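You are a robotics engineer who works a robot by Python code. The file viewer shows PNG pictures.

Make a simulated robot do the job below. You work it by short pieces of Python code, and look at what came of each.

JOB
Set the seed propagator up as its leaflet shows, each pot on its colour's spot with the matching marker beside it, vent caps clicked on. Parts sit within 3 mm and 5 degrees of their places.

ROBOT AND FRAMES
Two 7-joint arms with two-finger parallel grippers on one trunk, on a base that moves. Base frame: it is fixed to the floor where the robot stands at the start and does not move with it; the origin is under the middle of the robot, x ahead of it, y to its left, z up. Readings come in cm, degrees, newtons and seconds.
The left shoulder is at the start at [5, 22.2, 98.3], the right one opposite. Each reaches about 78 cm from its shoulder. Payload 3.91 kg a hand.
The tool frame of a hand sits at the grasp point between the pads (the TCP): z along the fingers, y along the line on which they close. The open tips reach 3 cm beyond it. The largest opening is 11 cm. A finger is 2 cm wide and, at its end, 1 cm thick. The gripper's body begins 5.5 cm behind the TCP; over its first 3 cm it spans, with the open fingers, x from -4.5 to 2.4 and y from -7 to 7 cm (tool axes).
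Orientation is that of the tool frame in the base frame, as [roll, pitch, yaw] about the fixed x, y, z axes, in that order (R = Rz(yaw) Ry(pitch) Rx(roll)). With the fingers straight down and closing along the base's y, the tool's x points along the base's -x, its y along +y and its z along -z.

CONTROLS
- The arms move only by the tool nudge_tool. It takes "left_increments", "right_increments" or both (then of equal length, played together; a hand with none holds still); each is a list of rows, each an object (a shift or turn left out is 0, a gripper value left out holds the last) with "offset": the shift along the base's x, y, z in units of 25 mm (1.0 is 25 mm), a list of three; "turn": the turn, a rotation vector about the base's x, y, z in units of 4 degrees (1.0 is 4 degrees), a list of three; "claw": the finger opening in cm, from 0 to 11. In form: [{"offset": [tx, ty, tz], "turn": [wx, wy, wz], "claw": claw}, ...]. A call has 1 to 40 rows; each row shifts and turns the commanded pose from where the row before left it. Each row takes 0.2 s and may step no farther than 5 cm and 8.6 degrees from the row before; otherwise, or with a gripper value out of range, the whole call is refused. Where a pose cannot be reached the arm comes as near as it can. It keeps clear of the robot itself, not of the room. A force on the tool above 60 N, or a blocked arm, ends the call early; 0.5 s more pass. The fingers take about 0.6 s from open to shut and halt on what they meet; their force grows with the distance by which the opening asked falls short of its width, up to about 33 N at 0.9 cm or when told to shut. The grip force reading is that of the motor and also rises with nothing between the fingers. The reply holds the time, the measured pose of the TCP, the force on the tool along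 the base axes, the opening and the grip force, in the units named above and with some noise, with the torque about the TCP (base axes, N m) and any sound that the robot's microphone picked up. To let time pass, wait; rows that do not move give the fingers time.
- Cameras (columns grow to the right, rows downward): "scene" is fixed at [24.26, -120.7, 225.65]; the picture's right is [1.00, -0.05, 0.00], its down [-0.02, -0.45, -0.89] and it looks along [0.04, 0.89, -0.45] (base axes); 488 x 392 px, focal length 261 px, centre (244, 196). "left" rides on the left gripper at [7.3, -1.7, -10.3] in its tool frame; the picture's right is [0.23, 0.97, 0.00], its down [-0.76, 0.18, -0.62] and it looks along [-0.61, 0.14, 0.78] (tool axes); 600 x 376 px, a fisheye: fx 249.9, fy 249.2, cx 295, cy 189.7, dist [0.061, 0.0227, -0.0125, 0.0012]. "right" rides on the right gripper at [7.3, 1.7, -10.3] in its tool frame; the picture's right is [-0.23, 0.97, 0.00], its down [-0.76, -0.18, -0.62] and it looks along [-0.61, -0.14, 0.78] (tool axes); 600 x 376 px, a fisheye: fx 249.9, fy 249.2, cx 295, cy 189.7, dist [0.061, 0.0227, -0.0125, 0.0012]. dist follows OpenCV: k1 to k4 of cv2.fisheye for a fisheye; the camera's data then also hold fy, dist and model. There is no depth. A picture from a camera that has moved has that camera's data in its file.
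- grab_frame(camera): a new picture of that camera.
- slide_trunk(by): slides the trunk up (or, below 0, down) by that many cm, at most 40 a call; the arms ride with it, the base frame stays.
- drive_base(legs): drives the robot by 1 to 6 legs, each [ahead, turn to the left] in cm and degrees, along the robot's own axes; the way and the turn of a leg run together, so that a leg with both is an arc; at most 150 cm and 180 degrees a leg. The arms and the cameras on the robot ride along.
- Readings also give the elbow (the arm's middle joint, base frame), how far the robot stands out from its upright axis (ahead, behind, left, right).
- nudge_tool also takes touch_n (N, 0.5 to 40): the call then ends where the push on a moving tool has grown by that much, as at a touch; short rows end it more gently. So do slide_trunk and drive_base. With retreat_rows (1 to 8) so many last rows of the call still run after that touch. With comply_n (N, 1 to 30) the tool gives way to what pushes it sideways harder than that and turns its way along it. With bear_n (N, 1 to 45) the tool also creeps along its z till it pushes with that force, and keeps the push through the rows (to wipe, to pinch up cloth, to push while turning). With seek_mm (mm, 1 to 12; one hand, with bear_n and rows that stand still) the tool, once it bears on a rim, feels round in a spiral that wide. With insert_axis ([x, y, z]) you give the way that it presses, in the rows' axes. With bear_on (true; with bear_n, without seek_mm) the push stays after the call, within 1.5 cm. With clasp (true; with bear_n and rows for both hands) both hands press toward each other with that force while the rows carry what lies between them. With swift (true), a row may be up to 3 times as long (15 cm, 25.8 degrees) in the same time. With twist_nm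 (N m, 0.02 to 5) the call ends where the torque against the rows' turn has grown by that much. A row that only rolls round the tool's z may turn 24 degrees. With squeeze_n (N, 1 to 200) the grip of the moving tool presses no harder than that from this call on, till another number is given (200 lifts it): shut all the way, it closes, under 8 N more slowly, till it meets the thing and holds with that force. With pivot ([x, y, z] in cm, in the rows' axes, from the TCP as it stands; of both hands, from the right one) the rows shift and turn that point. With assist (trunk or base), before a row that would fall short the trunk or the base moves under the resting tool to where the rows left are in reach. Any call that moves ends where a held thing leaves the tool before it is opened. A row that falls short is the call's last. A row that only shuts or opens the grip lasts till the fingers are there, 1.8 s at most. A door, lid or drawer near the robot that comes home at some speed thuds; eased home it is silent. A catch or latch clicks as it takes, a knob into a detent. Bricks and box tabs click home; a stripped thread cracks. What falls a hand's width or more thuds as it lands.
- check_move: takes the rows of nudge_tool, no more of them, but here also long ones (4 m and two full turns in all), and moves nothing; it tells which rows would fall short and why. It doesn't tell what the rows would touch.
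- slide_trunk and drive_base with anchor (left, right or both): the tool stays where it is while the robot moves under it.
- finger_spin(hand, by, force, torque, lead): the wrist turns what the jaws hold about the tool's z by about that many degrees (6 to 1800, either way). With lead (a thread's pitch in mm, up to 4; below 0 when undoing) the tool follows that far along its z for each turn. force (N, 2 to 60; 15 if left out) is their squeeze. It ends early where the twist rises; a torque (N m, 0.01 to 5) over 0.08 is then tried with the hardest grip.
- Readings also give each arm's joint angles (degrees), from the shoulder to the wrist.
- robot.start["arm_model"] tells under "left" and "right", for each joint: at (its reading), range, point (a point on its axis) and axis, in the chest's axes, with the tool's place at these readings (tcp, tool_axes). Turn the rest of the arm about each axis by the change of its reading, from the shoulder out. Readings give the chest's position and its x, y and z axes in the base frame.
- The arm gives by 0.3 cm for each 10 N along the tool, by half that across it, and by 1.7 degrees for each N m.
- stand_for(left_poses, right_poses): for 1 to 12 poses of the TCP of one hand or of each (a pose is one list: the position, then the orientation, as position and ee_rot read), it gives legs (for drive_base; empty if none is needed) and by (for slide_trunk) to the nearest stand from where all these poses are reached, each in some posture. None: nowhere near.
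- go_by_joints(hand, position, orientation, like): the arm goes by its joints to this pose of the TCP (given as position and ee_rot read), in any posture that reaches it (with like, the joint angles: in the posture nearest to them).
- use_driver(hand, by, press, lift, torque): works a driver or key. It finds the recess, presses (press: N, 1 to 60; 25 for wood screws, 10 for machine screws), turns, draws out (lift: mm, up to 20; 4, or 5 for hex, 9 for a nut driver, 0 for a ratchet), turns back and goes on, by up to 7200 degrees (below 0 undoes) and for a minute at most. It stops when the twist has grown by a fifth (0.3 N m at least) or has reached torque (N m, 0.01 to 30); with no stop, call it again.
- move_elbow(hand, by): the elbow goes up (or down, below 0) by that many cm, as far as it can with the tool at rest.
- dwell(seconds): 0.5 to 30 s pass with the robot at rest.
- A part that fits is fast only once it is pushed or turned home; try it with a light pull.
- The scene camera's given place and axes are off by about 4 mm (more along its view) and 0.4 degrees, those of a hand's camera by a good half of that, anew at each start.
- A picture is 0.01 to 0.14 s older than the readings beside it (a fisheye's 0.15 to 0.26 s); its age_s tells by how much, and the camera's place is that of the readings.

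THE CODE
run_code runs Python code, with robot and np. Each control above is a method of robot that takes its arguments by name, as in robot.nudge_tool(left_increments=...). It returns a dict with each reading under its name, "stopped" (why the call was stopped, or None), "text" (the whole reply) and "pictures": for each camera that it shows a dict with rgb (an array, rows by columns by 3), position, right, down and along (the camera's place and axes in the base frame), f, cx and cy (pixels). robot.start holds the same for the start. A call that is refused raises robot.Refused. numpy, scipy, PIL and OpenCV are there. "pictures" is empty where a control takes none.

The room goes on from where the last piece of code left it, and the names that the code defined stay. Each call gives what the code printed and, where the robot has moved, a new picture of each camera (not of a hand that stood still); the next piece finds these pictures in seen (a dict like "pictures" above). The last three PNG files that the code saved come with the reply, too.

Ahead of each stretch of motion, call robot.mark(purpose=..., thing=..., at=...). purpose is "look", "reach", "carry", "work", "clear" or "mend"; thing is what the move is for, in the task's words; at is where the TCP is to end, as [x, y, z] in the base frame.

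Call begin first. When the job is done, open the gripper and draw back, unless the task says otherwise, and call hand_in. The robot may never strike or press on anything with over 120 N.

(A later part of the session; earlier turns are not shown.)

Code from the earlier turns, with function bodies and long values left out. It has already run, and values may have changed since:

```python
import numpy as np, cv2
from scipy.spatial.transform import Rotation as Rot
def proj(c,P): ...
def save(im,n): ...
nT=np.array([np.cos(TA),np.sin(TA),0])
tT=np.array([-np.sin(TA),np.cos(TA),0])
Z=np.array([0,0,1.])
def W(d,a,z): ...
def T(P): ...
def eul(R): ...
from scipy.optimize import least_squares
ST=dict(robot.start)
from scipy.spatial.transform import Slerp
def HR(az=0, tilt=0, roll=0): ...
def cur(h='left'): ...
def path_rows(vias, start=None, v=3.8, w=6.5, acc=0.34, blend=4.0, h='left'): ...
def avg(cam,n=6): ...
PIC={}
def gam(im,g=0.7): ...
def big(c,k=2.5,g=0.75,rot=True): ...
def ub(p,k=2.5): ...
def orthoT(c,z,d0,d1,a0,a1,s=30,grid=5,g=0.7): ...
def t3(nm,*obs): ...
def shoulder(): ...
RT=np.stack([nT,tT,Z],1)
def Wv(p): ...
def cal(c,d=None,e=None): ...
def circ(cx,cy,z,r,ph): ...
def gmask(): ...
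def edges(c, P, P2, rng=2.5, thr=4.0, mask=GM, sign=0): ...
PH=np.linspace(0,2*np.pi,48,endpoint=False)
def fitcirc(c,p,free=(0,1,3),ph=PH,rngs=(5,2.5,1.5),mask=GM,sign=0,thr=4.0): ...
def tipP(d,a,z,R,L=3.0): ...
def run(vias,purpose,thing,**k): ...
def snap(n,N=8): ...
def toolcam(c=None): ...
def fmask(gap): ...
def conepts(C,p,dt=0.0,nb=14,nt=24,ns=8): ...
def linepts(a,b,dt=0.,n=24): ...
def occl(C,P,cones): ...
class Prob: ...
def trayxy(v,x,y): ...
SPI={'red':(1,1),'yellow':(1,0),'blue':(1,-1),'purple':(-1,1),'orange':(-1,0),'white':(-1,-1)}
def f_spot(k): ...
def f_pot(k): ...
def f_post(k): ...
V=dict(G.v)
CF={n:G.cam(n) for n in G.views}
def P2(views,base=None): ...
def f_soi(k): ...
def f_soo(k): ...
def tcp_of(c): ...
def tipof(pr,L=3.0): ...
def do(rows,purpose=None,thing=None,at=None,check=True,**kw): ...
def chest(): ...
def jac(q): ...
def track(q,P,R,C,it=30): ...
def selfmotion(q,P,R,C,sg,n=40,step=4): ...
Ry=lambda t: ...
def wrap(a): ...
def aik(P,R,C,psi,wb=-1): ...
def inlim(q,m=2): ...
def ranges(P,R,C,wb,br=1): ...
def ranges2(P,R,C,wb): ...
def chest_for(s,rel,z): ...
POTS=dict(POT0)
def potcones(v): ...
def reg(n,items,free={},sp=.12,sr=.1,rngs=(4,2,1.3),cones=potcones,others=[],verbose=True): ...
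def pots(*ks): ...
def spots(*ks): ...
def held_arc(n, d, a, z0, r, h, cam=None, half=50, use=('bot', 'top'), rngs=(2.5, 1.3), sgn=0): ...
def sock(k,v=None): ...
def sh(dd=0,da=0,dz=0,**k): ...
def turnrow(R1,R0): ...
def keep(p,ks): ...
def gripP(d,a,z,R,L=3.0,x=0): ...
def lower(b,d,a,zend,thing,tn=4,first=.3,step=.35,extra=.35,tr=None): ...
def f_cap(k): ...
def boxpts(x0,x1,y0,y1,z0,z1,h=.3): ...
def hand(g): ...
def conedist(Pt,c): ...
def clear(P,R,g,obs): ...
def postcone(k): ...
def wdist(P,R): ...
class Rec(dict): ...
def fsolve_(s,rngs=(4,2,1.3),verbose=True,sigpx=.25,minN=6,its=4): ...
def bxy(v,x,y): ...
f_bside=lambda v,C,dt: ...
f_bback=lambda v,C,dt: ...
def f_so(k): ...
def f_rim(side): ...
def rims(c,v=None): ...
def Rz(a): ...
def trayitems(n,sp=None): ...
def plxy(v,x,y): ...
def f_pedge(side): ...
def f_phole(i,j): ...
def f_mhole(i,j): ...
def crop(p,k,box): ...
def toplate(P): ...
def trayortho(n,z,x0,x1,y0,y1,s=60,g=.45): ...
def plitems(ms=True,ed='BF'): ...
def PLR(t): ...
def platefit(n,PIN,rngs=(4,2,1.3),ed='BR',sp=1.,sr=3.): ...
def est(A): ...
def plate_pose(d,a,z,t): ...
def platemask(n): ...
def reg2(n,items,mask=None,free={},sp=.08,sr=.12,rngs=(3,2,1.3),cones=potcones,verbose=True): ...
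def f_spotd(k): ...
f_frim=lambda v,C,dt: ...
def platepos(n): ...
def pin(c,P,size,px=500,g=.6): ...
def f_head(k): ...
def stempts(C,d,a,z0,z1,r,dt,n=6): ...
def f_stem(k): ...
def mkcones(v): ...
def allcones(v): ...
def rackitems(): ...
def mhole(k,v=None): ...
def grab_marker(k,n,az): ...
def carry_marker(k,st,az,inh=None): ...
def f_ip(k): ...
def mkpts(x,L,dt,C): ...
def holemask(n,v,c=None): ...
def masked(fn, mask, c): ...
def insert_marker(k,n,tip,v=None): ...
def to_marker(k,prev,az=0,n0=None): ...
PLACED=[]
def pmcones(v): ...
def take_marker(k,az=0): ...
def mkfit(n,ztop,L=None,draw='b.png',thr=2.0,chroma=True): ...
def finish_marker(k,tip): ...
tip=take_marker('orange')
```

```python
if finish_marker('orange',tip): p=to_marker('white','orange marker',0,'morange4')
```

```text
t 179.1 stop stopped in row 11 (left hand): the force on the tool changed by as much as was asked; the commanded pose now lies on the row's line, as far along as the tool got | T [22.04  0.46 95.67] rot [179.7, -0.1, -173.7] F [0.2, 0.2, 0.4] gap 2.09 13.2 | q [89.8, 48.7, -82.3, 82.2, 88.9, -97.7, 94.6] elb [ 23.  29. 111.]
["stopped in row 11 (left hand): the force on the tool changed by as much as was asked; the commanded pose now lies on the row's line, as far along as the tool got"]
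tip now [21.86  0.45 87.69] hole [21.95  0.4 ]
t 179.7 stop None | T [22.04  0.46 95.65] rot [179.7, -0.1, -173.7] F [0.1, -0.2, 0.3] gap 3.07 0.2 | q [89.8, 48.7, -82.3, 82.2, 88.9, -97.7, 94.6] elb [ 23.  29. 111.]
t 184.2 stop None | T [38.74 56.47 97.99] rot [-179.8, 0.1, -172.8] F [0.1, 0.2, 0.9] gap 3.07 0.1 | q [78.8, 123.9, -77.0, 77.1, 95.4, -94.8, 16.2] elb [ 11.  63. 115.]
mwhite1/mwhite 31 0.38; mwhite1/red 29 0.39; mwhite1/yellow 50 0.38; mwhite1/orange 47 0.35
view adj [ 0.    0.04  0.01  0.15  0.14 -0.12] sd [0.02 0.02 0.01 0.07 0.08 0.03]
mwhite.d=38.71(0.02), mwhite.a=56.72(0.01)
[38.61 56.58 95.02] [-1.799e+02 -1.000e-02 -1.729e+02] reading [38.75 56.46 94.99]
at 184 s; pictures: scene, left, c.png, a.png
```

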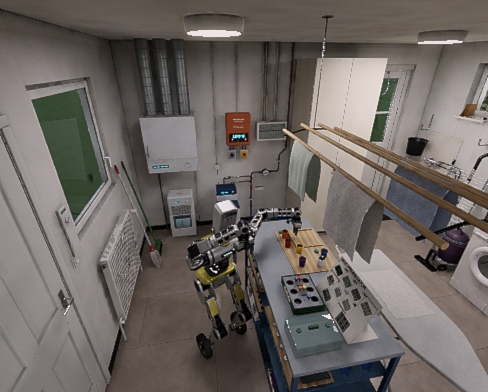

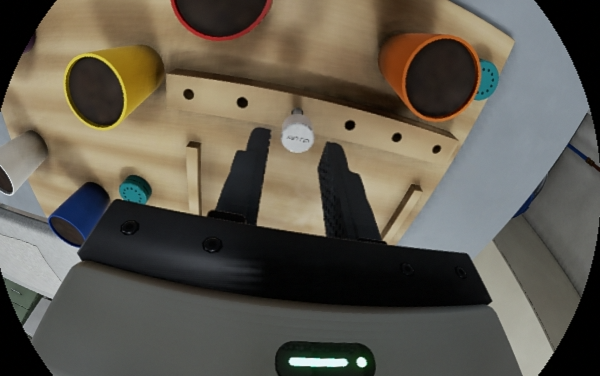

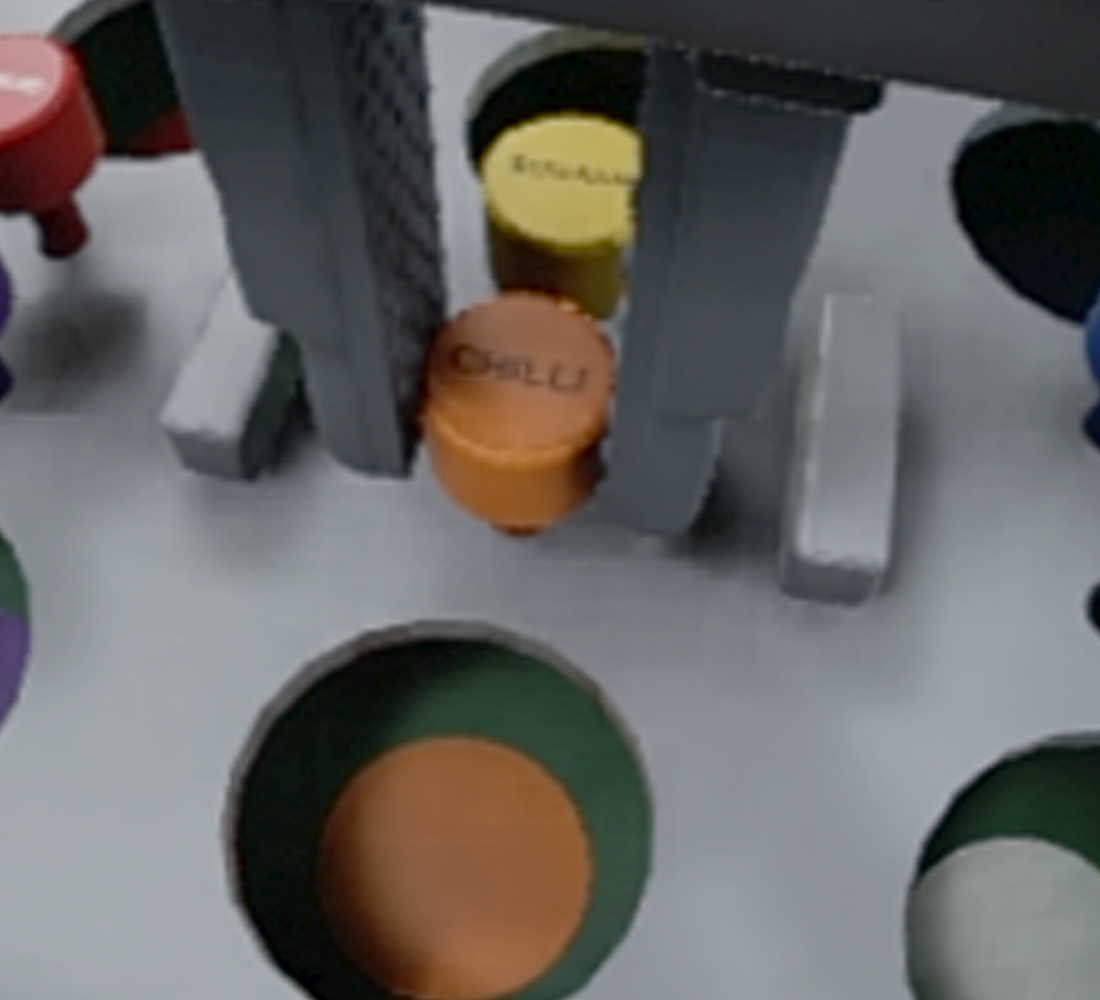

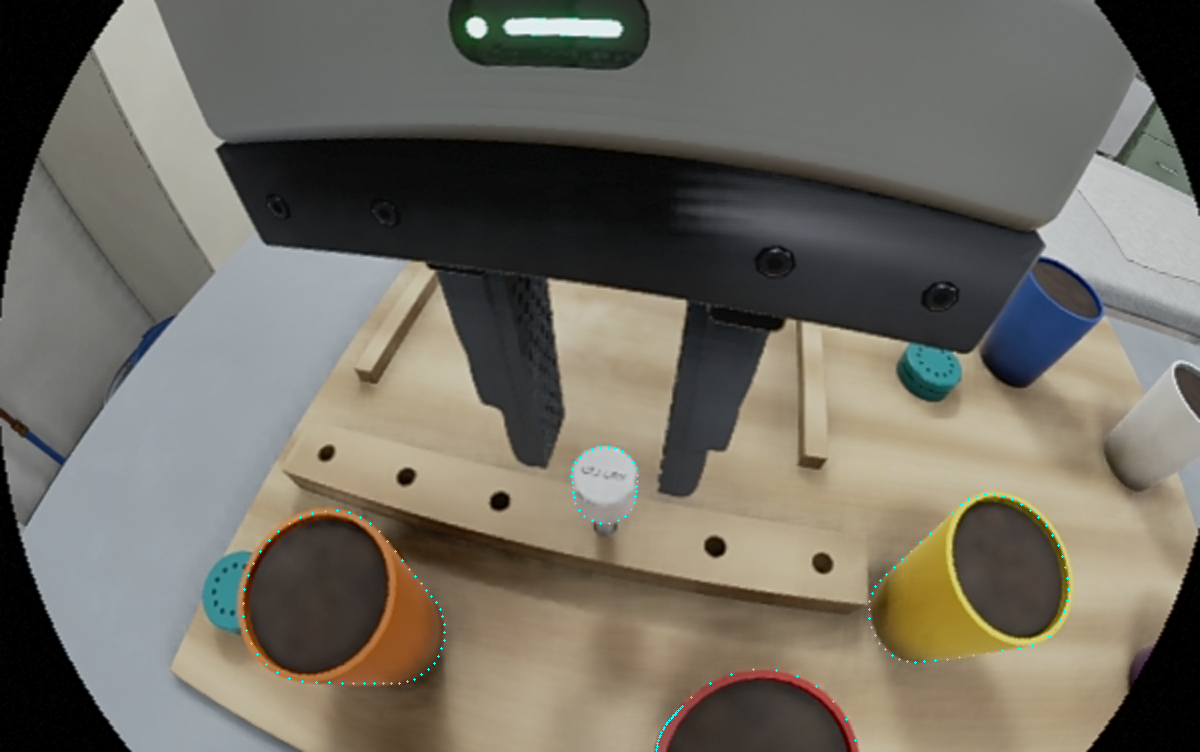

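```python
_mk=mkfit
mkfit=lambda n,z,L=None,draw='b.png': _mk(n,z,L,draw,2.0,False)
tip=take_marker('white'); mkfit=_mk
```

```text
t 186.2 stop None | T [38.97 56.85 94.91] rot [-179.9, 0.1, -172.3] F [-1.5, 0.2, 0.6] gap 2.11 12.9 | q [80.5, 123.8, -83.2, 77.1, 95.5, -90.0, 16.1] elb [ 11.  63. 114.]
view adj [-0.01 -0.01  0.07  0.06  0.13 -0.1 ] sd [0.02 0.02 0.01 0.06 0.07 0.03]

tips z [91.89 91.91 91.87]
t 191.7 stop None | T [21.88 -7.77 99.55] rot [-179.9, -0.1, -173.1] F [0.4, 0.4, -0.5] gap 2.11 12.4 | q [94.8, 30.1, -81.0, 54.9, 86.8, -101.6, 86.5] elb [ 18.  20. 113.]
mwhite3/h11 21 0.13; mwhite3/h1-1 7 0.19; mwhite3/h-11 24 0.11; mwhite3/h-10 24 0.19; mwhite3/h-1-1 24 0.28; mwhite3/m11 9 0.12; mwhite3/m10 6 0.09; mwhite3/m-11 9 0.13; mwhite3/m-1-1 8 0.28; mwhite3/rimL 24 0.23; mwhite3/rimR 17 0.28
view adj [-0.02 -0.06 -0.03  0.06  0.04 -0.11] sd [0.03 0.02 0.02 0.06 0.07 0.04]

marker top [ 0.08 -0.03  1.6 ] lean [ 0.67 -1.3 ] L 6.45 tip [ 0.16 -0.17  8.05] 43
tip [21.72 -7.94 91.35] hole [21.8 -7.6] axis [-0.012 -0.024 -1.   ]
at 192 s; pictures: scene, left, a.png, b.png
```

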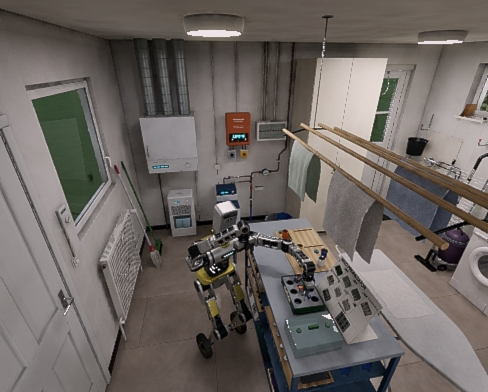

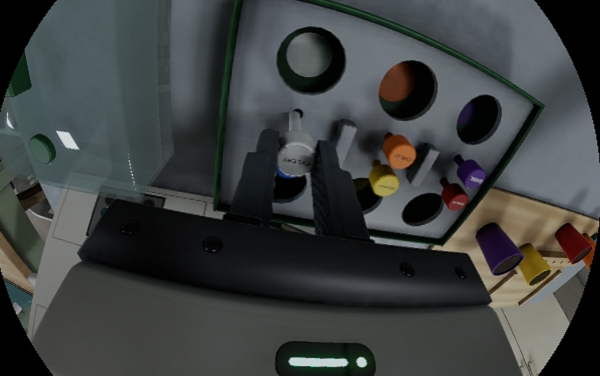

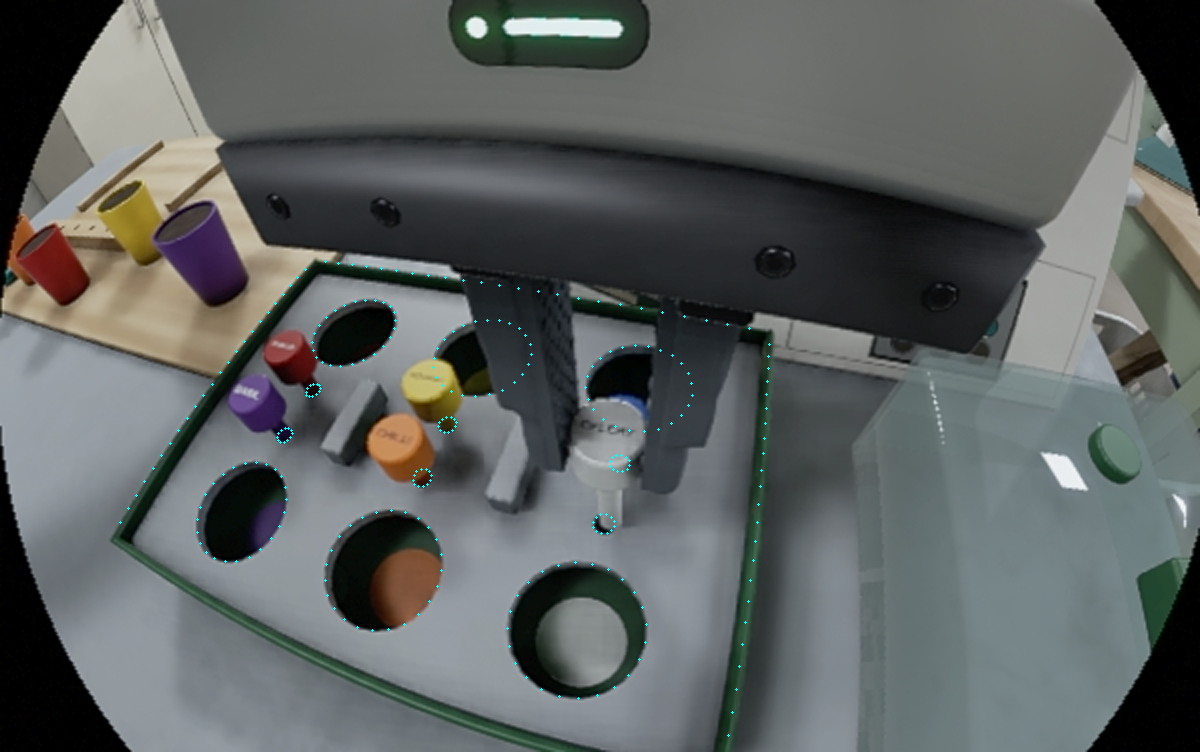

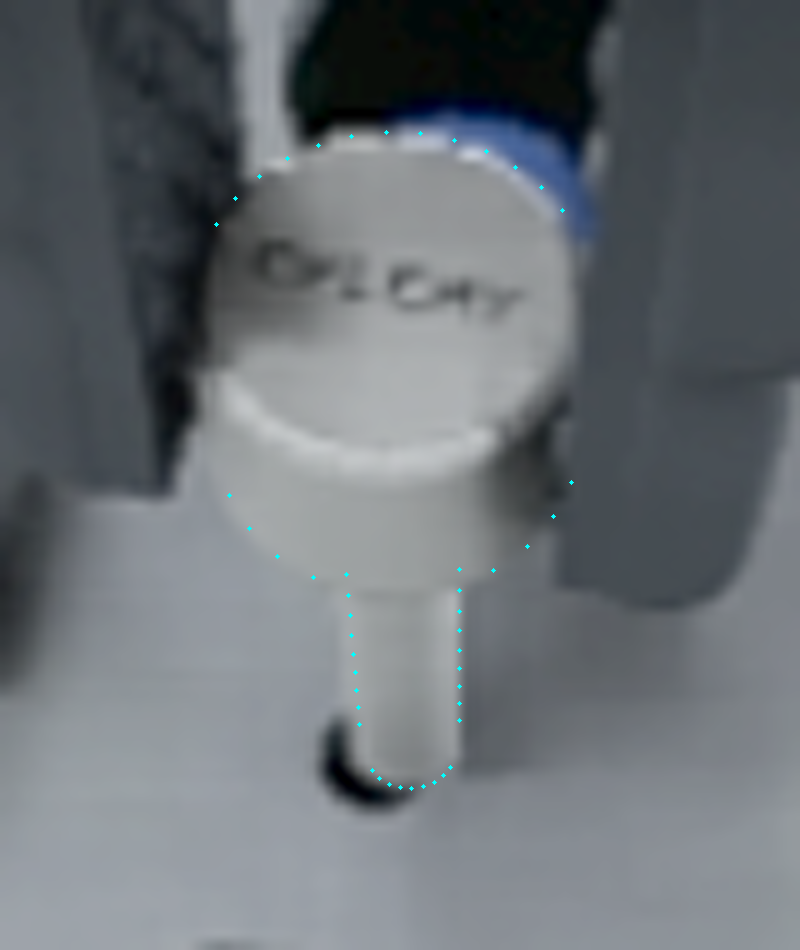

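```python
tip=np.array([.15,-.115,8.05])
ok=finish_marker('white',tip)
V['pot.ri']=2.55
def f_potin(k): return lambda v,C,dt: circ(v[k+'.d'],v[k+'.a'],v['bz']+v['pot.h'],v['pot.ri'],PH[::2]+dt)
def potitems(*ks): return [it for k in (ks or POTS) for it in((k,f_pot(k)),(k+':in',f_potin(k)))]
POSE={'blue':(-5,14),'yellow':(0,0),'red':(0,0),'white':(0,0),'orange':(0,0),'purple':(0,0)}
def to_pot(k,prev,n0,g0):
    st=est(PIC[n0]); tp=tipof(st); R=HR(*POSE[k]); Ph=tipP(V[k+'.d'],V[k+'.a'],95.6,R)
    mid=tipP((tp[0]+V[k+'.d'])/2-2,(tp[1]+V[k+'.a'])/2+2,99,R)
    rows=path_rows([(tipP(tp[0],tp[1],98.3,st[1]),st[1],g0),(mid,Slerp([0,1],Rot.from_matrix([st[1],R]))(.55).as_matrix(),6.8),(Ph+2.7*Z-1*tT-.7*nT,R),(Ph,R)],start=st,blend=3)+[{}]
    c=robot.check_move(left_increments=rows)['text']
    if 'every row' not in c: print(c); return None
    do([{'claw':g0}],'clear',prev,st[0]); r=do(rows,'reach',k+' pot',Ph)
    n='p%s1'%k; A=snap(n); fr={k+'.d':(None,.2),k+'.a':(None,.2)}
    p=reg2(n,potitems()+[('cap1',f_cap('cap1'))],free=fr,rngs=(2.5,1.5,1.2)); keep(p,fr); save(p.draw(n,2),'a.png')
    st=tcp_of(CF[n]); print(np.round(tipof(st),2),np.round(eul(st[1]),2),'reading',np.round(tipof(cur()),2)); return p
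if ok: p=to_pot('blue','white marker','mwhite4',3.1)
```

```text
t 194.7 stop stopped in row 11 (left hand): the force on the tool changed by as much as was asked; the commanded pose now lies on the row's line, as far along as the tool got | T [21.85 -7.36 95.77] rot [-179.8, -0.1, -173.1] F [0.5, -1.0, 0.6] gap 2.11 12.6 | q [90.5, 32.1, -80.8, 58.5, 85.4, -98.1, 87.8] elb [ 19.  21. 111.]
["stopped in row 11 (left hand): the force on the tool changed by as much as was asked; the commanded pose now lies on the row's line, as far along as the tool got"]
tip now [21.68 -7.51 87.72] hole [21.8 -7.6]
t 195.3 stop None | T [21.9  -7.18 95.73] rot [-179.8, -0.1, -173.1] F [-0.5, 0.2, 1.0] gap 3.11 0.1 | q [90.4, 32.3, -80.8, 58.9, 85.4, -98.1, 87.9] elb [ 19.  22. 111.]
t 200.3 stop None | T [54.11 33.22 98.44] rot [179.9, 14.0, -177.4] F [0.0, 0.3, 0.2] gap 6.78 0.1 | q [91.4, 79.2, -74.0, 45.3, 72.4, -89.4, 21.7] elb [ 23.  45. 111.]
pblue1/white 21 0.21; pblue1/white:in 14 0.18; pblue1/blue 41 0.45; pblue1/blue:in 24 0.10; pblue1/cap1 30 0.15
view adj [ 0.03  0.06 -0.03  0.12 -0.1  -0.17] sd [0.03 0.03 0.02 0.07 0.09 0.06]
blue.d=54.62(0.01), blue.a=33.11(0.01)
[54.84 33.12 95.36] [ 179.83   14.24 -177.57] reading [54.83 33.16 95.53]
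at 200 s; pictures: scene, left, c.png, a.png
```

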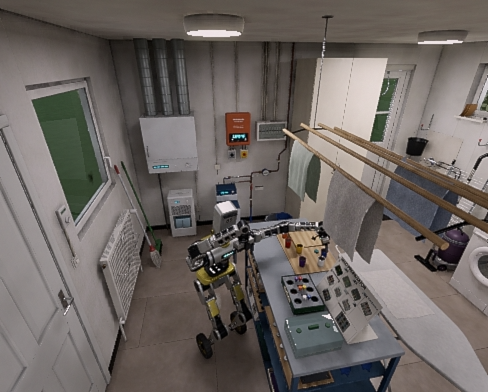

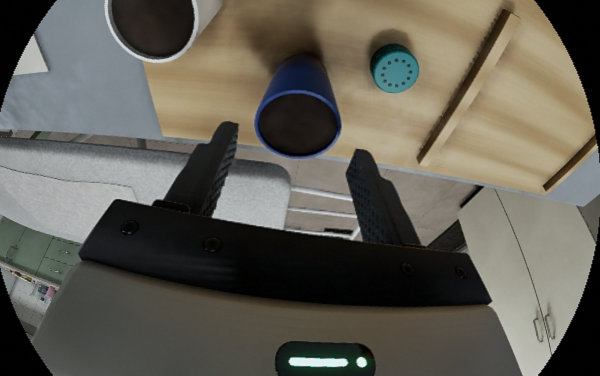

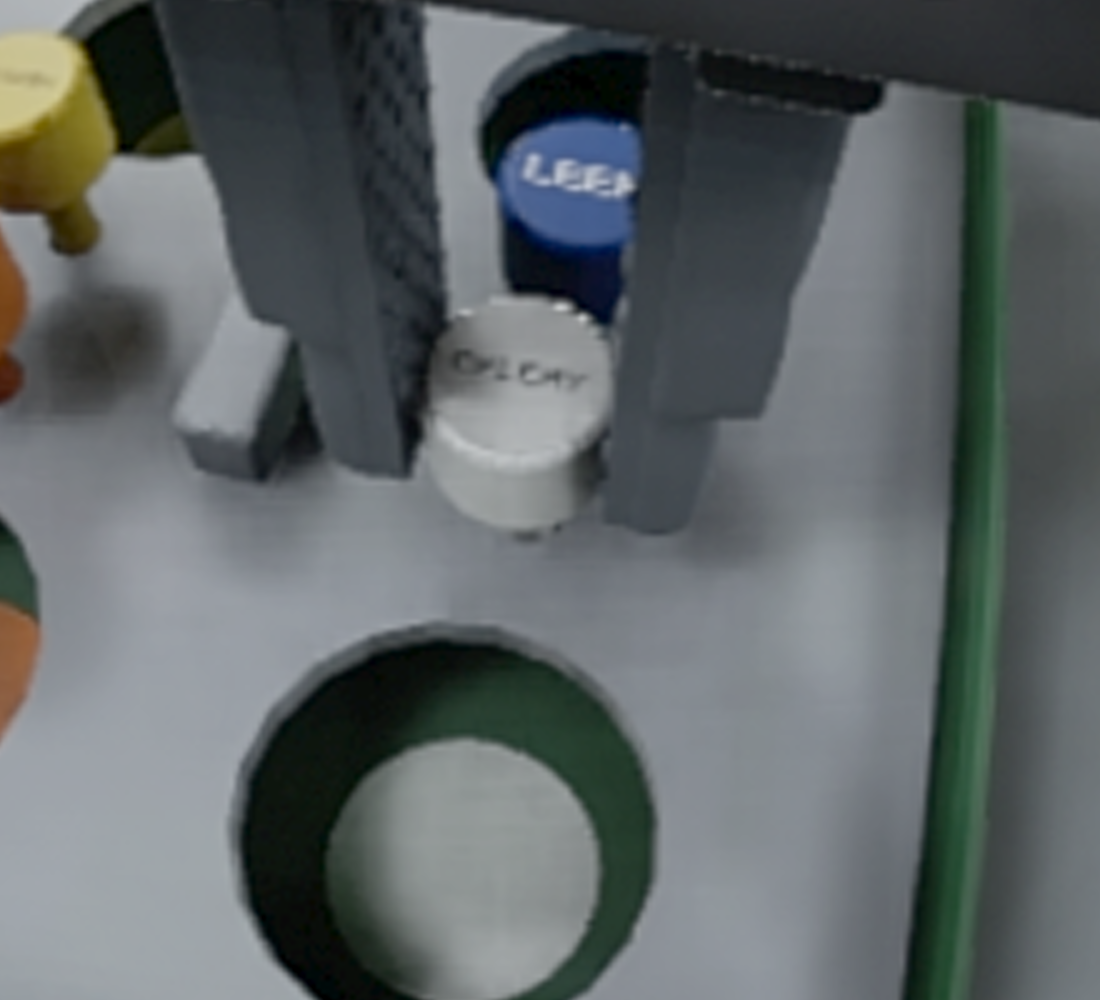

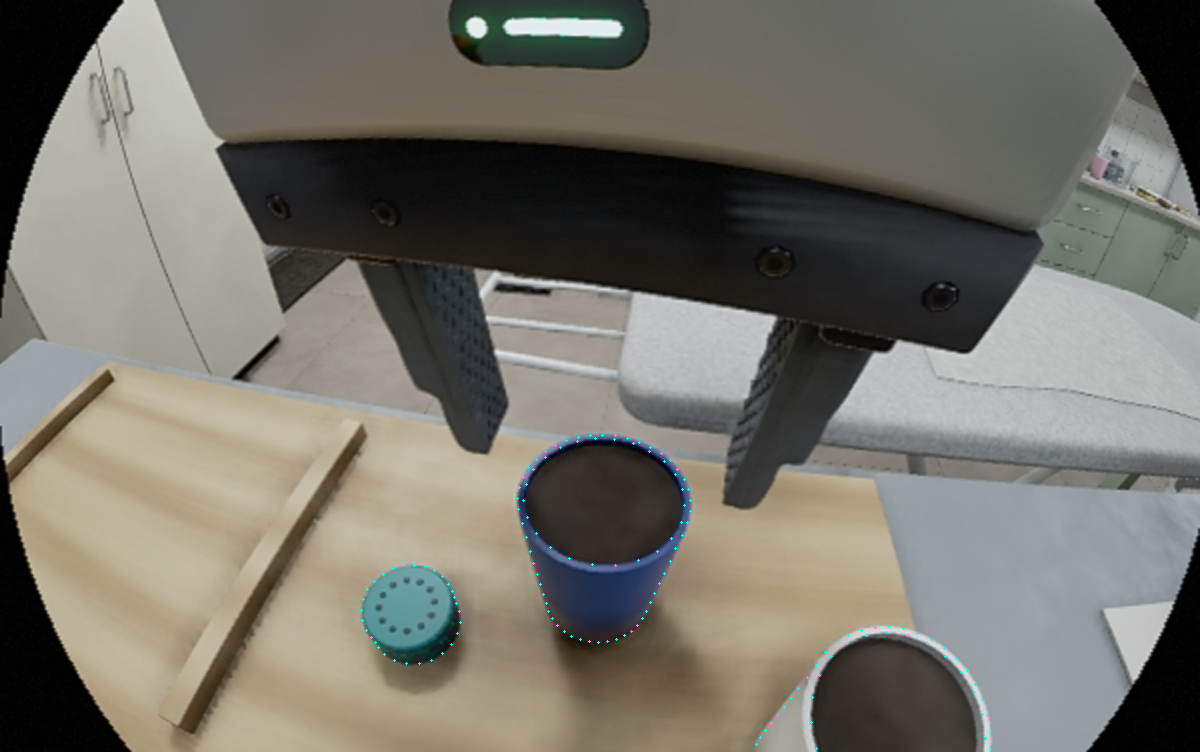

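```python
def phole(k,v=None): return plxy(v or V,SPI[k][0]*5.6,SPI[k][1]*8.0)
def potpts(x,ax0,dt,C):
    ax=Rot.from_rotvec(np.radians([x[3],x[4],0])).apply(ax0); top=np.array(x[:3])
    w=C-top; hC=-(w@ax); e1=w-ax*(w@ax); D=np.linalg.norm(e1); e1/=D; e2=np.cross(ax,e1); H=V['pot.h'];r0,r1=V['pot.r0'],V['pot.r1']
    ring=lambda s,r,ph:(top+s*ax)[None]+r*(np.cos(ph)[:,None]*e1+np.sin(ph)[:,None]*e2)
    al=np.arccos(np.clip((r1+(r1-r0)/H*hC)/D,-1,.99))
    o=[ring(0,V['pot.ri'],PH+dt),ring(H,r0,np.linspace(-al,al,19)*.95+dt)]
    for sg in(1,-1):
        s=np.linspace(2.5,H-.3,8)+dt; o.append(top+s[:,None]*ax+(r1-(r1-r0)*s/H)[:,None]*(np.cos(al)*e1+sg*np.sin(al)*e2))
    return np.vstack(o),top+H*ax,ax
def potfit(n,top0,ax0,draw='b.png'):
    c=cal(toolcam(PIC[n])); c['_f']=PIC[n]['rgb'].astype(np.float32); C=c['position']; x=np.r_[top0,0,0]; x0=x.copy(); m=fmask(PIC[n]['gap']+.2)
    sg=np.array([.3,.15,.12,1.,1.])
    for rg in(2.5,2,1.3,1.3):
        e,nn,ok=edges(c,potpts(x,ax0,0,C)[0],potpts(x,ax0,.01,C)[0],rg,mask=m,thr=3)
        def f(x):
            o=((proj(c,potpts(x,ax0,0,C)[0])-e)*nn).sum(1)[ok]/.25; return np.r_[np.sign(o)*np.sqrt(np.log1p(o*o))*.7,(x-x0)/sg]
        s=least_squares(f,x); x=s.x
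    P,b,ax=potpts(x,ax0,0,C); print('pot top',np.round(x[:3],2),'from',np.round(top0,2),'lean',np.round(x[3:5],2),'bottom',np.round(b,2),ok.sum())
    k=5; im=cv2.resize(gam(PIC[n]['rgb'][50:220,210:380],.55),None,fx=k,fy=k,interpolation=cv2.INTER_CUBIC)
    for q in proj(c,P): cv2.circle(im,(int((q[0]-210+.5)*k),int((q[1]-50+.5)*k)),1,(0,255,255),-1)
    if draw: save(im[::-1,::-1].copy(),draw)
    return x[:3],b,ax
INPOT=[]
def traycones(v):
    o=pmcones(v); o.update({'t'+k:(*phole(k,v),V['pl.z'],2.45,V['tr.z']+6.8,2.78) for k in INPOT}); o.update(potcones(v)); return o
def take_pot(k,daz=0,via=None):
    st=tcp_of(CF['p%s1'%k]); R=HR(*POSE[k]); ztop=V['bz']+V['pot.h']; Pg=gripP(V[k+'.d'],V[k+'.a'],ztop,R,L=1.3)
    rows=path_rows([(Pg+1.8*Z,R),(Pg,R)],start=st,v=1.8,w=5,acc=.5,blend=1)+[{},{'claw':0.0},{}]
    r=do(rows,'reach',k+' pot',Pg,squeeze_n=13)
    if r is None or not 5.1<ST['left_finger_gap']<5.7: print('GAP?'); return None
    n='p%s2'%k; A=snap(n); st=est(A); del POTS[k]
    top,b,ax=potfit(n,np.array([0,0,1.3]),st[1].T@-Z,None)
    R2=Rz(daz)@R; d,a=phole(k); zc=95.8
    pose=lambda d,a,z,R:(W(d,a,z)-R@b,R); b0=T(st[0]+st[1]@b)
    vi=[pose(b0[0],b0[1],b0[2]+3,st[1]),pose(b0[0]-.5,b0[1]-.3,zc,st[1])]
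    if via: vi.append(pose(*via,zc+.3,Rz(daz*.6)@R))
    vi+=[pose(d,a+1,zc+.4,R2),pose(d,a,V['pl.z']+1.2,R2)]
    rows=path_rows(vi,start=st,blend=1.8 if not via else 2.0,acc=.28,v=3.6)+[{},{}]
    r=do(rows,'carry',k+' pot',vi[-1][0])
    if r is None or r['stopped']: return None
    n='p%s3'%k; A=snap(n,10); top,b,ax=potfit(n,top,ax); e=est(A); bb=T(e[0]+e[1]@b)
    cones=lambda v:{**traycones(v),'held':(bb[0],bb[1],bb[2],2.2,bb[2]+6.8,2.8)}
    p=reg2(n,plitems(ms=False,ed='')+rims(A)+potitems(),cones=cones,rngs=(2.5,1.5,1.2),sp=.1); save(p.draw(n,2),'a.png')
    st=tcp_of(CF[n]); print('bottom',np.round(T(st[0]+st[1]@b),2),'hole',np.round(phole(k),2),'axis',np.round((st[1]@ax)@RT,3)); return b,ax
HP=take_pot('blue',-25,(34,15))
```

```text
t 203.0 stop None | T [54.34 33.12 94.98] rot [179.8, 14.0, -177.4] F [0.5, 0.3, 0.6] gap 5.4 12.9 | q [85.1, 80.2, -74.9, 46.3, 76.7, -83.8, 23.0] elb [ 24.  45. 110.]
pot top [-0.01 -0.01  1.17] from [0.  0.  1.3] lean [-0.01  0.73] bottom [ 1.73 -0.02  7.74] 71
t 207.8 stop None | T [28.68 -7.5  99.9 ] rot [-179.9, 13.9, 157.5] F [0.8, -0.2, -0.6] gap 5.4 12.5 | q [90.8, 34.8, -74.4, 57.7, 70.6, -95.6, 52.5] elb [ 20.  22. 111.]
pot top [-0.02 -0.01  1.18] from [-0.01 -0.01  1.17] lean [-0.02 -0.  ] bottom [ 1.72 -0.02  7.75] 62
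pblue3/h11 23 0.16; pblue3/h10 20 0.11; pblue3/h1-1 7 0.33; pblue3/rimB 17 0.44; pblue3/rimR 11 0.30; pblue3/white 46 0.24; pblue3/white:in 23 0.42
view adj [ 0.07 -0.11 -0.09  0.02 -0.11  0.12] sd [0.03 0.02 0.02 0.05 0.08 0.03]

bottom [28.75 -7.79 91.69] hole [28.8  -7.73] axis [-0.015  0.006 -1.   ]
at 208 s; pictures: scene, left, b.png, a.png
```

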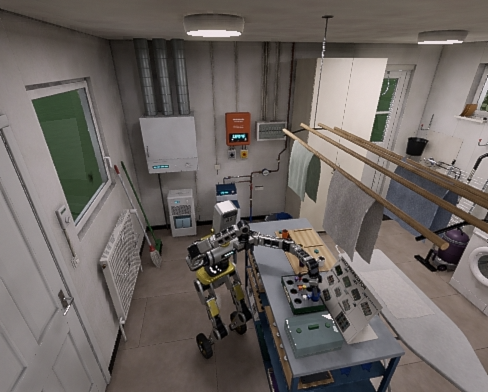

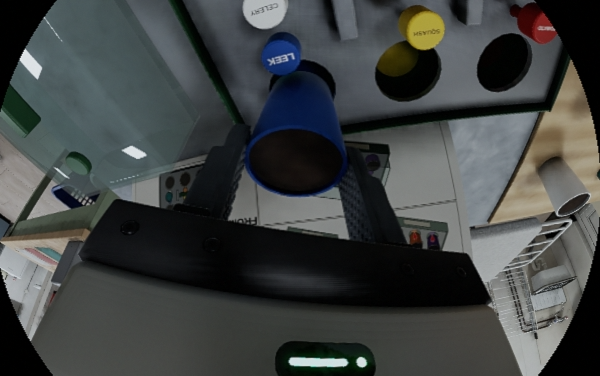

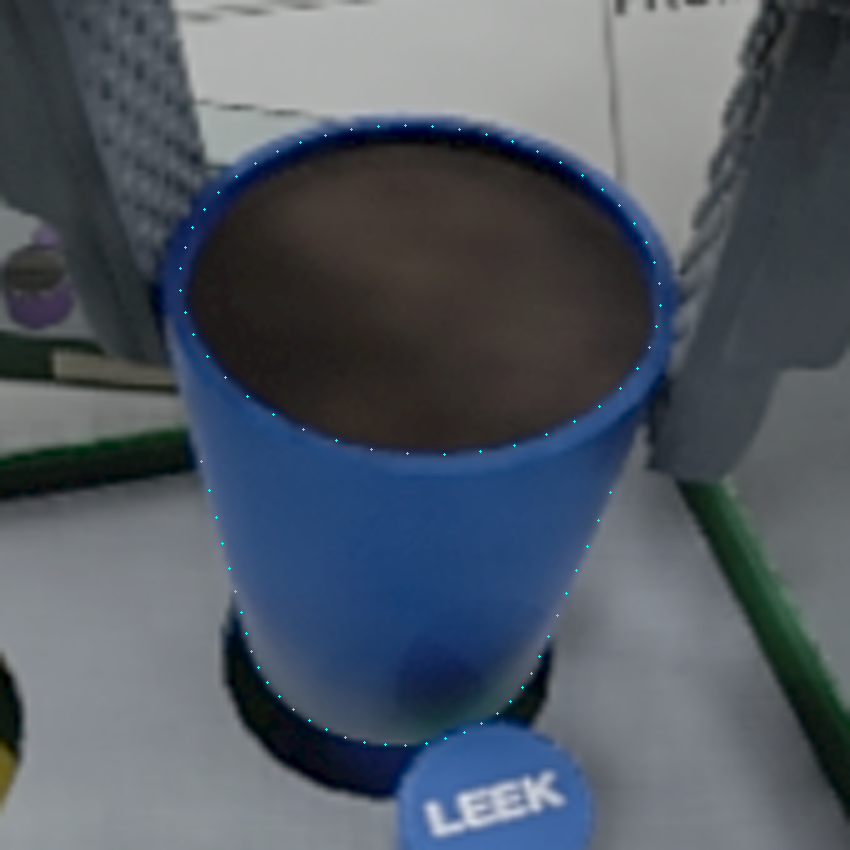

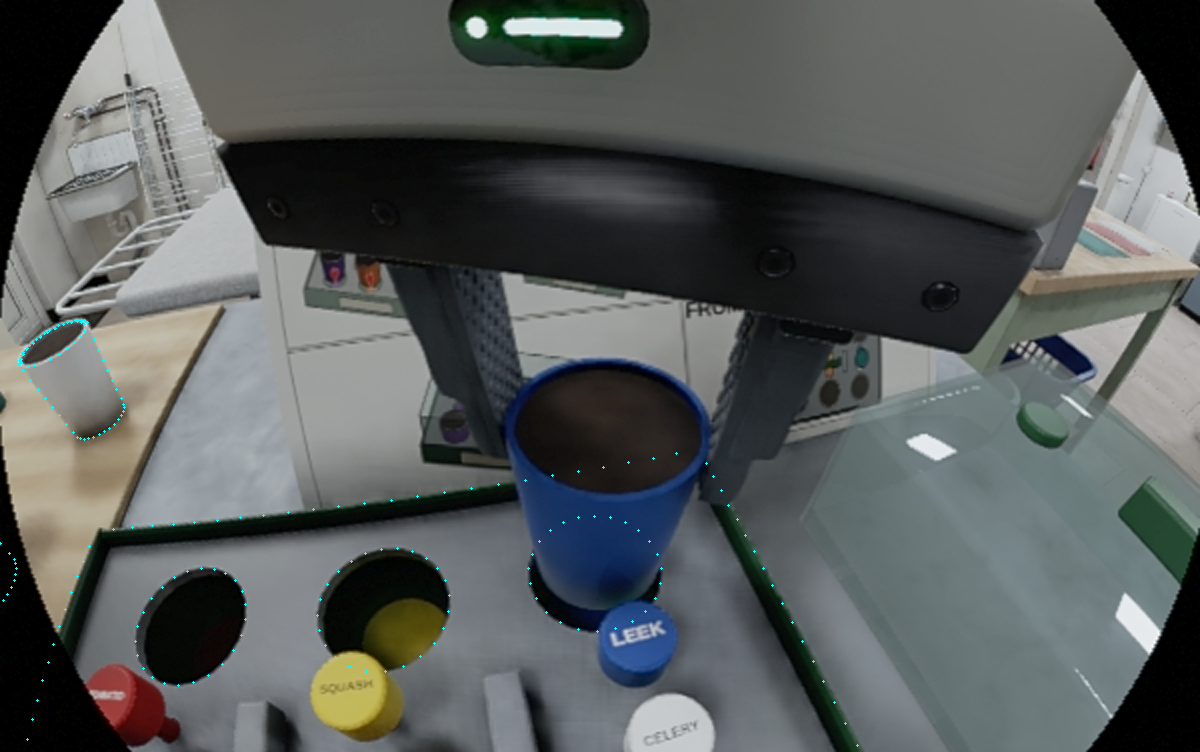

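```python
import inspect
print(POTS, INPOT, PLACED, HP)
print(cur())
```

```text
{'purple': (33.5, 26.8), 'yellow': (36.7, 35.2), 'red': (30.4, 50.5), 'orange': (31.8, 63.7), 'white': 0} [] ['yellow', 'red', 'blue', 'purple', 'orange', 'white'] (array([ 1.72007304, -0.02220003,  7.74654638]), array([ 0.2560356 , -0.00113404,  0.96666669]))
(array([74.41, -3.69, 99.9 ]), array([[-0.89682509,  0.38307021,  0.22127353],
       [ 0.37147712,  0.92371768, -0.09354362],
       [-0.24022804, -0.00169422, -0.970715  ]]))
at 208 s; pictures: none, as the robot has not moved
```

```python
b,ax=HP; st=tcp_of(CF['pblue3']); bT=T(st[0]+st[1]@b); print(bT, phole('blue'))
r=lower(bT,*phole('blue'),V['tr.z'],'blue pot',tn=4,step=.45)
A=snap('pblue4'); e=est(A); print('bottom now',np.round(T(e[0]+e[1]@b),2))
save(big(A,2.5,.6),'a.png')
```

```text
[28.75004568 -7.78560788 91.68524184] (np.float64(28.801185294253283), np.float64(-7.731285171199236))
t 210.8 stop stopped in row 11 (left hand): the force on the tool changed by as much as was asked; the commanded pose now lies on the row's line, as far along as the tool got | T [28.65 -7.53 95.85] rot [-179.9, 14.0, 157.5] F [-0.6, 0.8, 0.9] gap 5.4 13.1 | q [86.2, 35.9, -74.2, 59.7, 69.2, -91.7, 53.8] elb [ 20.  23. 109.]
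["stopped in row 11 (left hand): the force on the tool changed by as much as was asked; the commanded pose now lies on the row's line, as far along as the tool got"]
bottom now [28.71 -7.72 87.86]
at 211 s; pictures: scene, left, a.png
```

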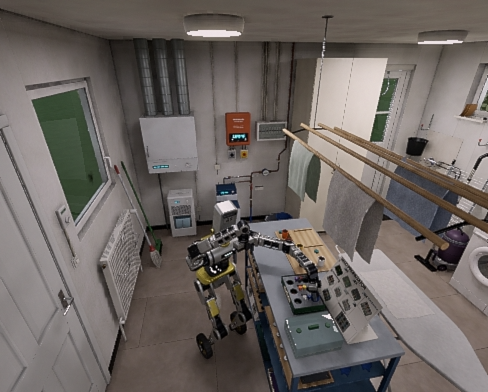

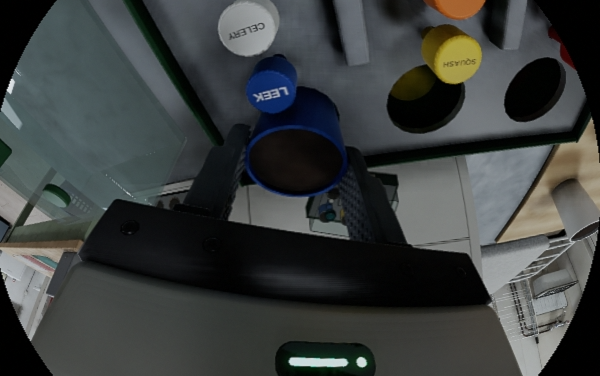

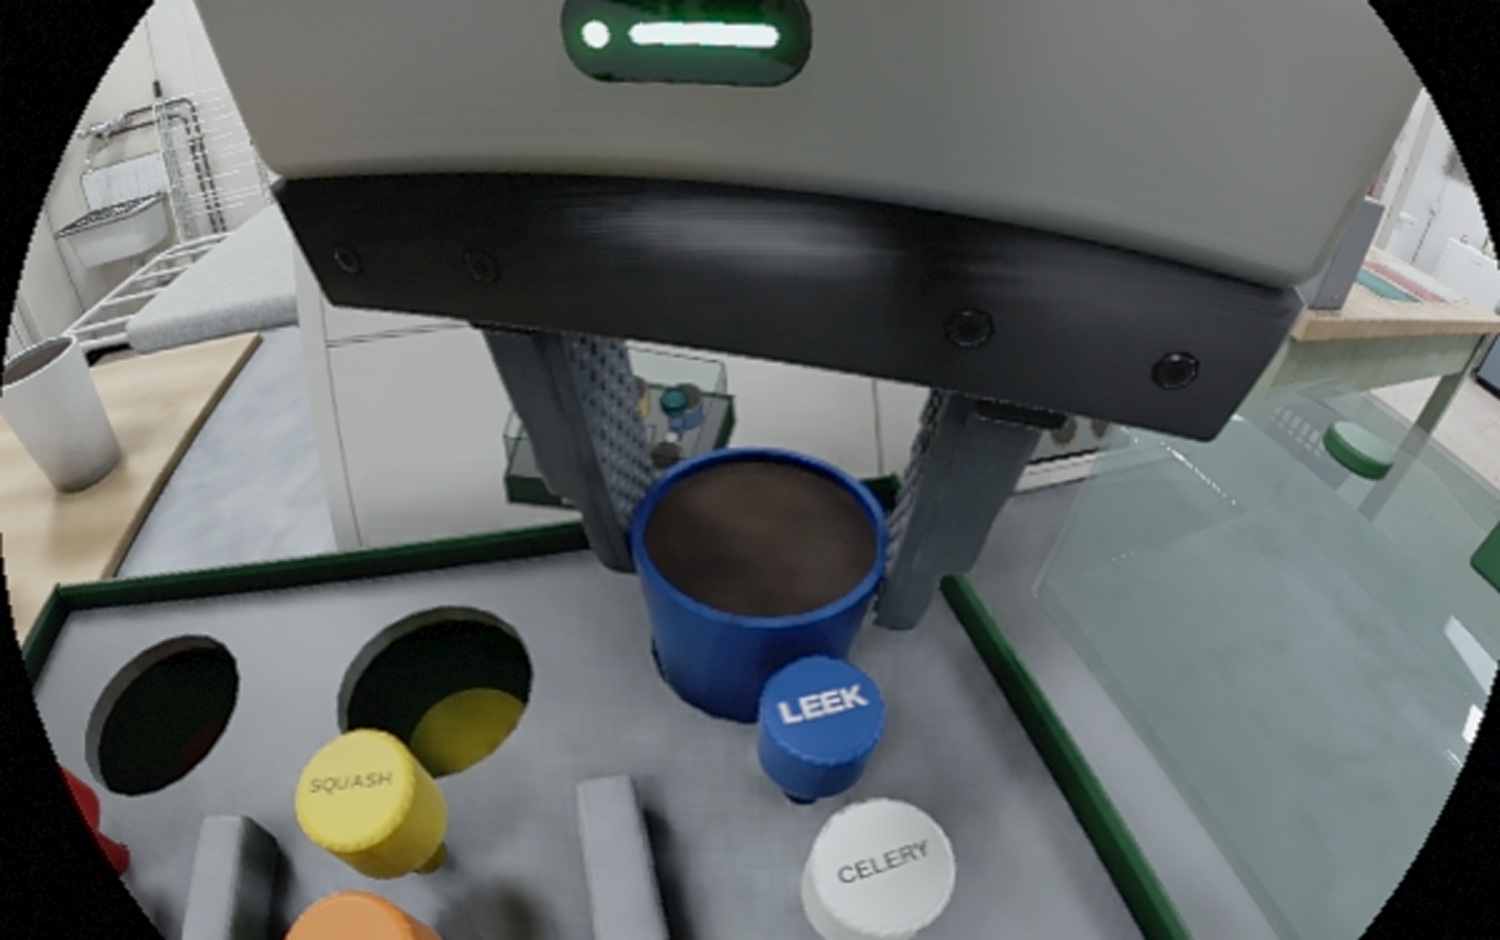

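```python
n='pblue4'; top0=b-ax*6.8
top,b2,ax2=potfit(n,top0,ax)
e=est(PIC[n]); bb=T(e[0]+e[1]@b2)
cones=lambda v:{**traycones(v),'held':(bb[0],bb[1],bb[2],2.2,bb[2]+6.8,2.8)}
p=reg2(n,plitems(ms=False,ed='')+rims(PIC[n])+potitems(),cones=cones,rngs=(2.5,1.5,1.2),sp=.15); save(p.draw(n,2),'a.png')
st=tcp_of(CF[n]); print('bottom',np.round(T(st[0]+st[1]@b2),2),'top',np.round(T(st[0]+st[1]@top),2),'hole',np.round(phole('blue'),2),'axis',np.round((st[1]@ax2)@RT,3))
print(T(st[0]),T(cur()[0]), T(tcp_of(CF['pblue3'])[0]), T(PIC['pblue3']['tcp'][0]))
```

```text
pot top [-0.04 -0.02  1.2 ] from [-0.02 -0.01  1.17] lean [-0.29 -0.24] bottom [1.68 0.01 7.77] 45
pblue4/h11 23 0.17; pblue4/h10 19 0.16; pblue4/rimB 15 0.36; pblue4/rimR 7 0.10; pblue4/white 39 0.16; pblue4/white:in 8 0.43
view adj [ 0.16 -0.01 -0.19  0.04 -0.11  0.11] sd [0.02 0.02 0.01 0.05 0.07 0.03]

bottom [28.86 -7.77 87.62] top [28.92 -7.82 94.42] hole [28.8  -7.73] axis [-0.009  0.007 -1.   ]
[28.64905449 -7.63924981 95.57215228] [28.65170178 -7.53425412 95.85      ] [28.59525355 -7.6630768  99.61803142] [28.67675172 -7.49720685 99.9       ]
at 211 s; pictures: b.png, a.png
```

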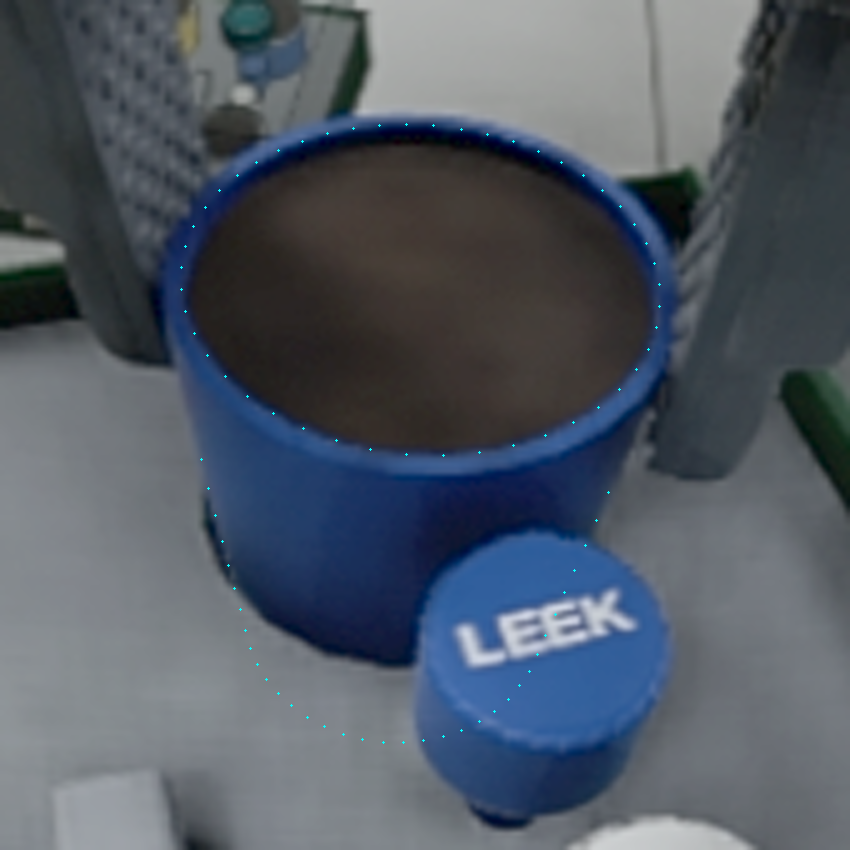

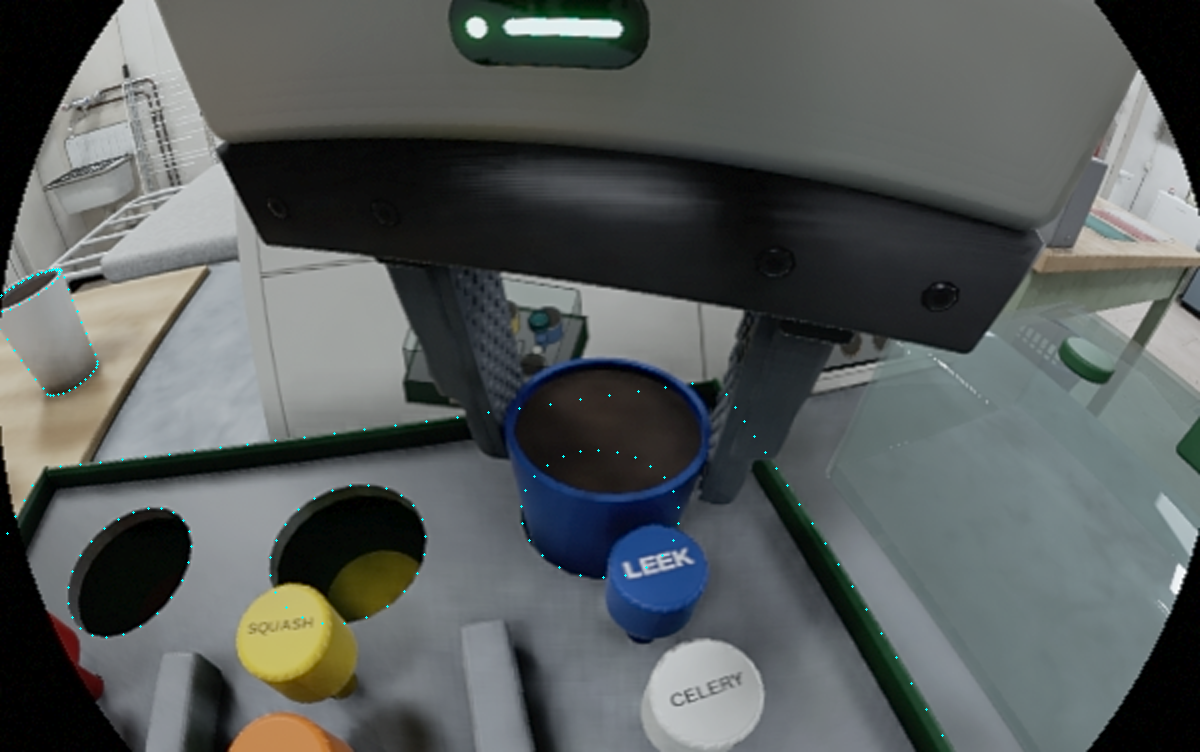

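```python
INPOT.append('blue')
p=to_pot('yellow','blue pot','pblue4',6.4)
```

```text
t 211.3 stop None | T [28.64 -7.52 95.84] rot [-179.9, 14.0, 157.5] F [0.2, 0.6, -0.2] gap 6.37 0.1 | q [86.1, 35.9, -74.3, 59.8, 69.2, -91.7, 53.8] elb [ 20.  23. 109.]
t 215.2 stop None | T [37.52 42.58 98.49] rot [-180.0, -0.2, -172.8] F [-0.7, -1.2, -0.2] gap 6.78 0.1 | q [79.5, 113.4, -71.4, 90.7, 94.3, -99.0, 40.5] elb [ 15.  60. 113.]
pyellow1/purple 39 0.43; pyellow1/purple:in 20 0.24; pyellow1/yellow 46 0.25; pyellow1/yellow:in 24 0.31; pyellow1/red 54 0.20; pyellow1/red:in 21 0.26; pyellow1/orange 45 0.49; pyellow1/orange:in 24 0.36; pyellow1/white 28 0.36; pyellow1/white:in 11 0.44; pyellow1/cap1 10 0.44
view adj [ 0.   -0.23  0.25  0.   -0.22 -0.07] sd [0.02 0.02 0.01 0.04 0.05 0.02]
yellow.d=37.59(0.01), yellow.a=42.45(0.01)
[37.46 42.32 95.81] [ 179.89    0.21 -172.68] reading [37.51 42.58 95.49]
at 215 s; pictures: scene, left, a.png
```

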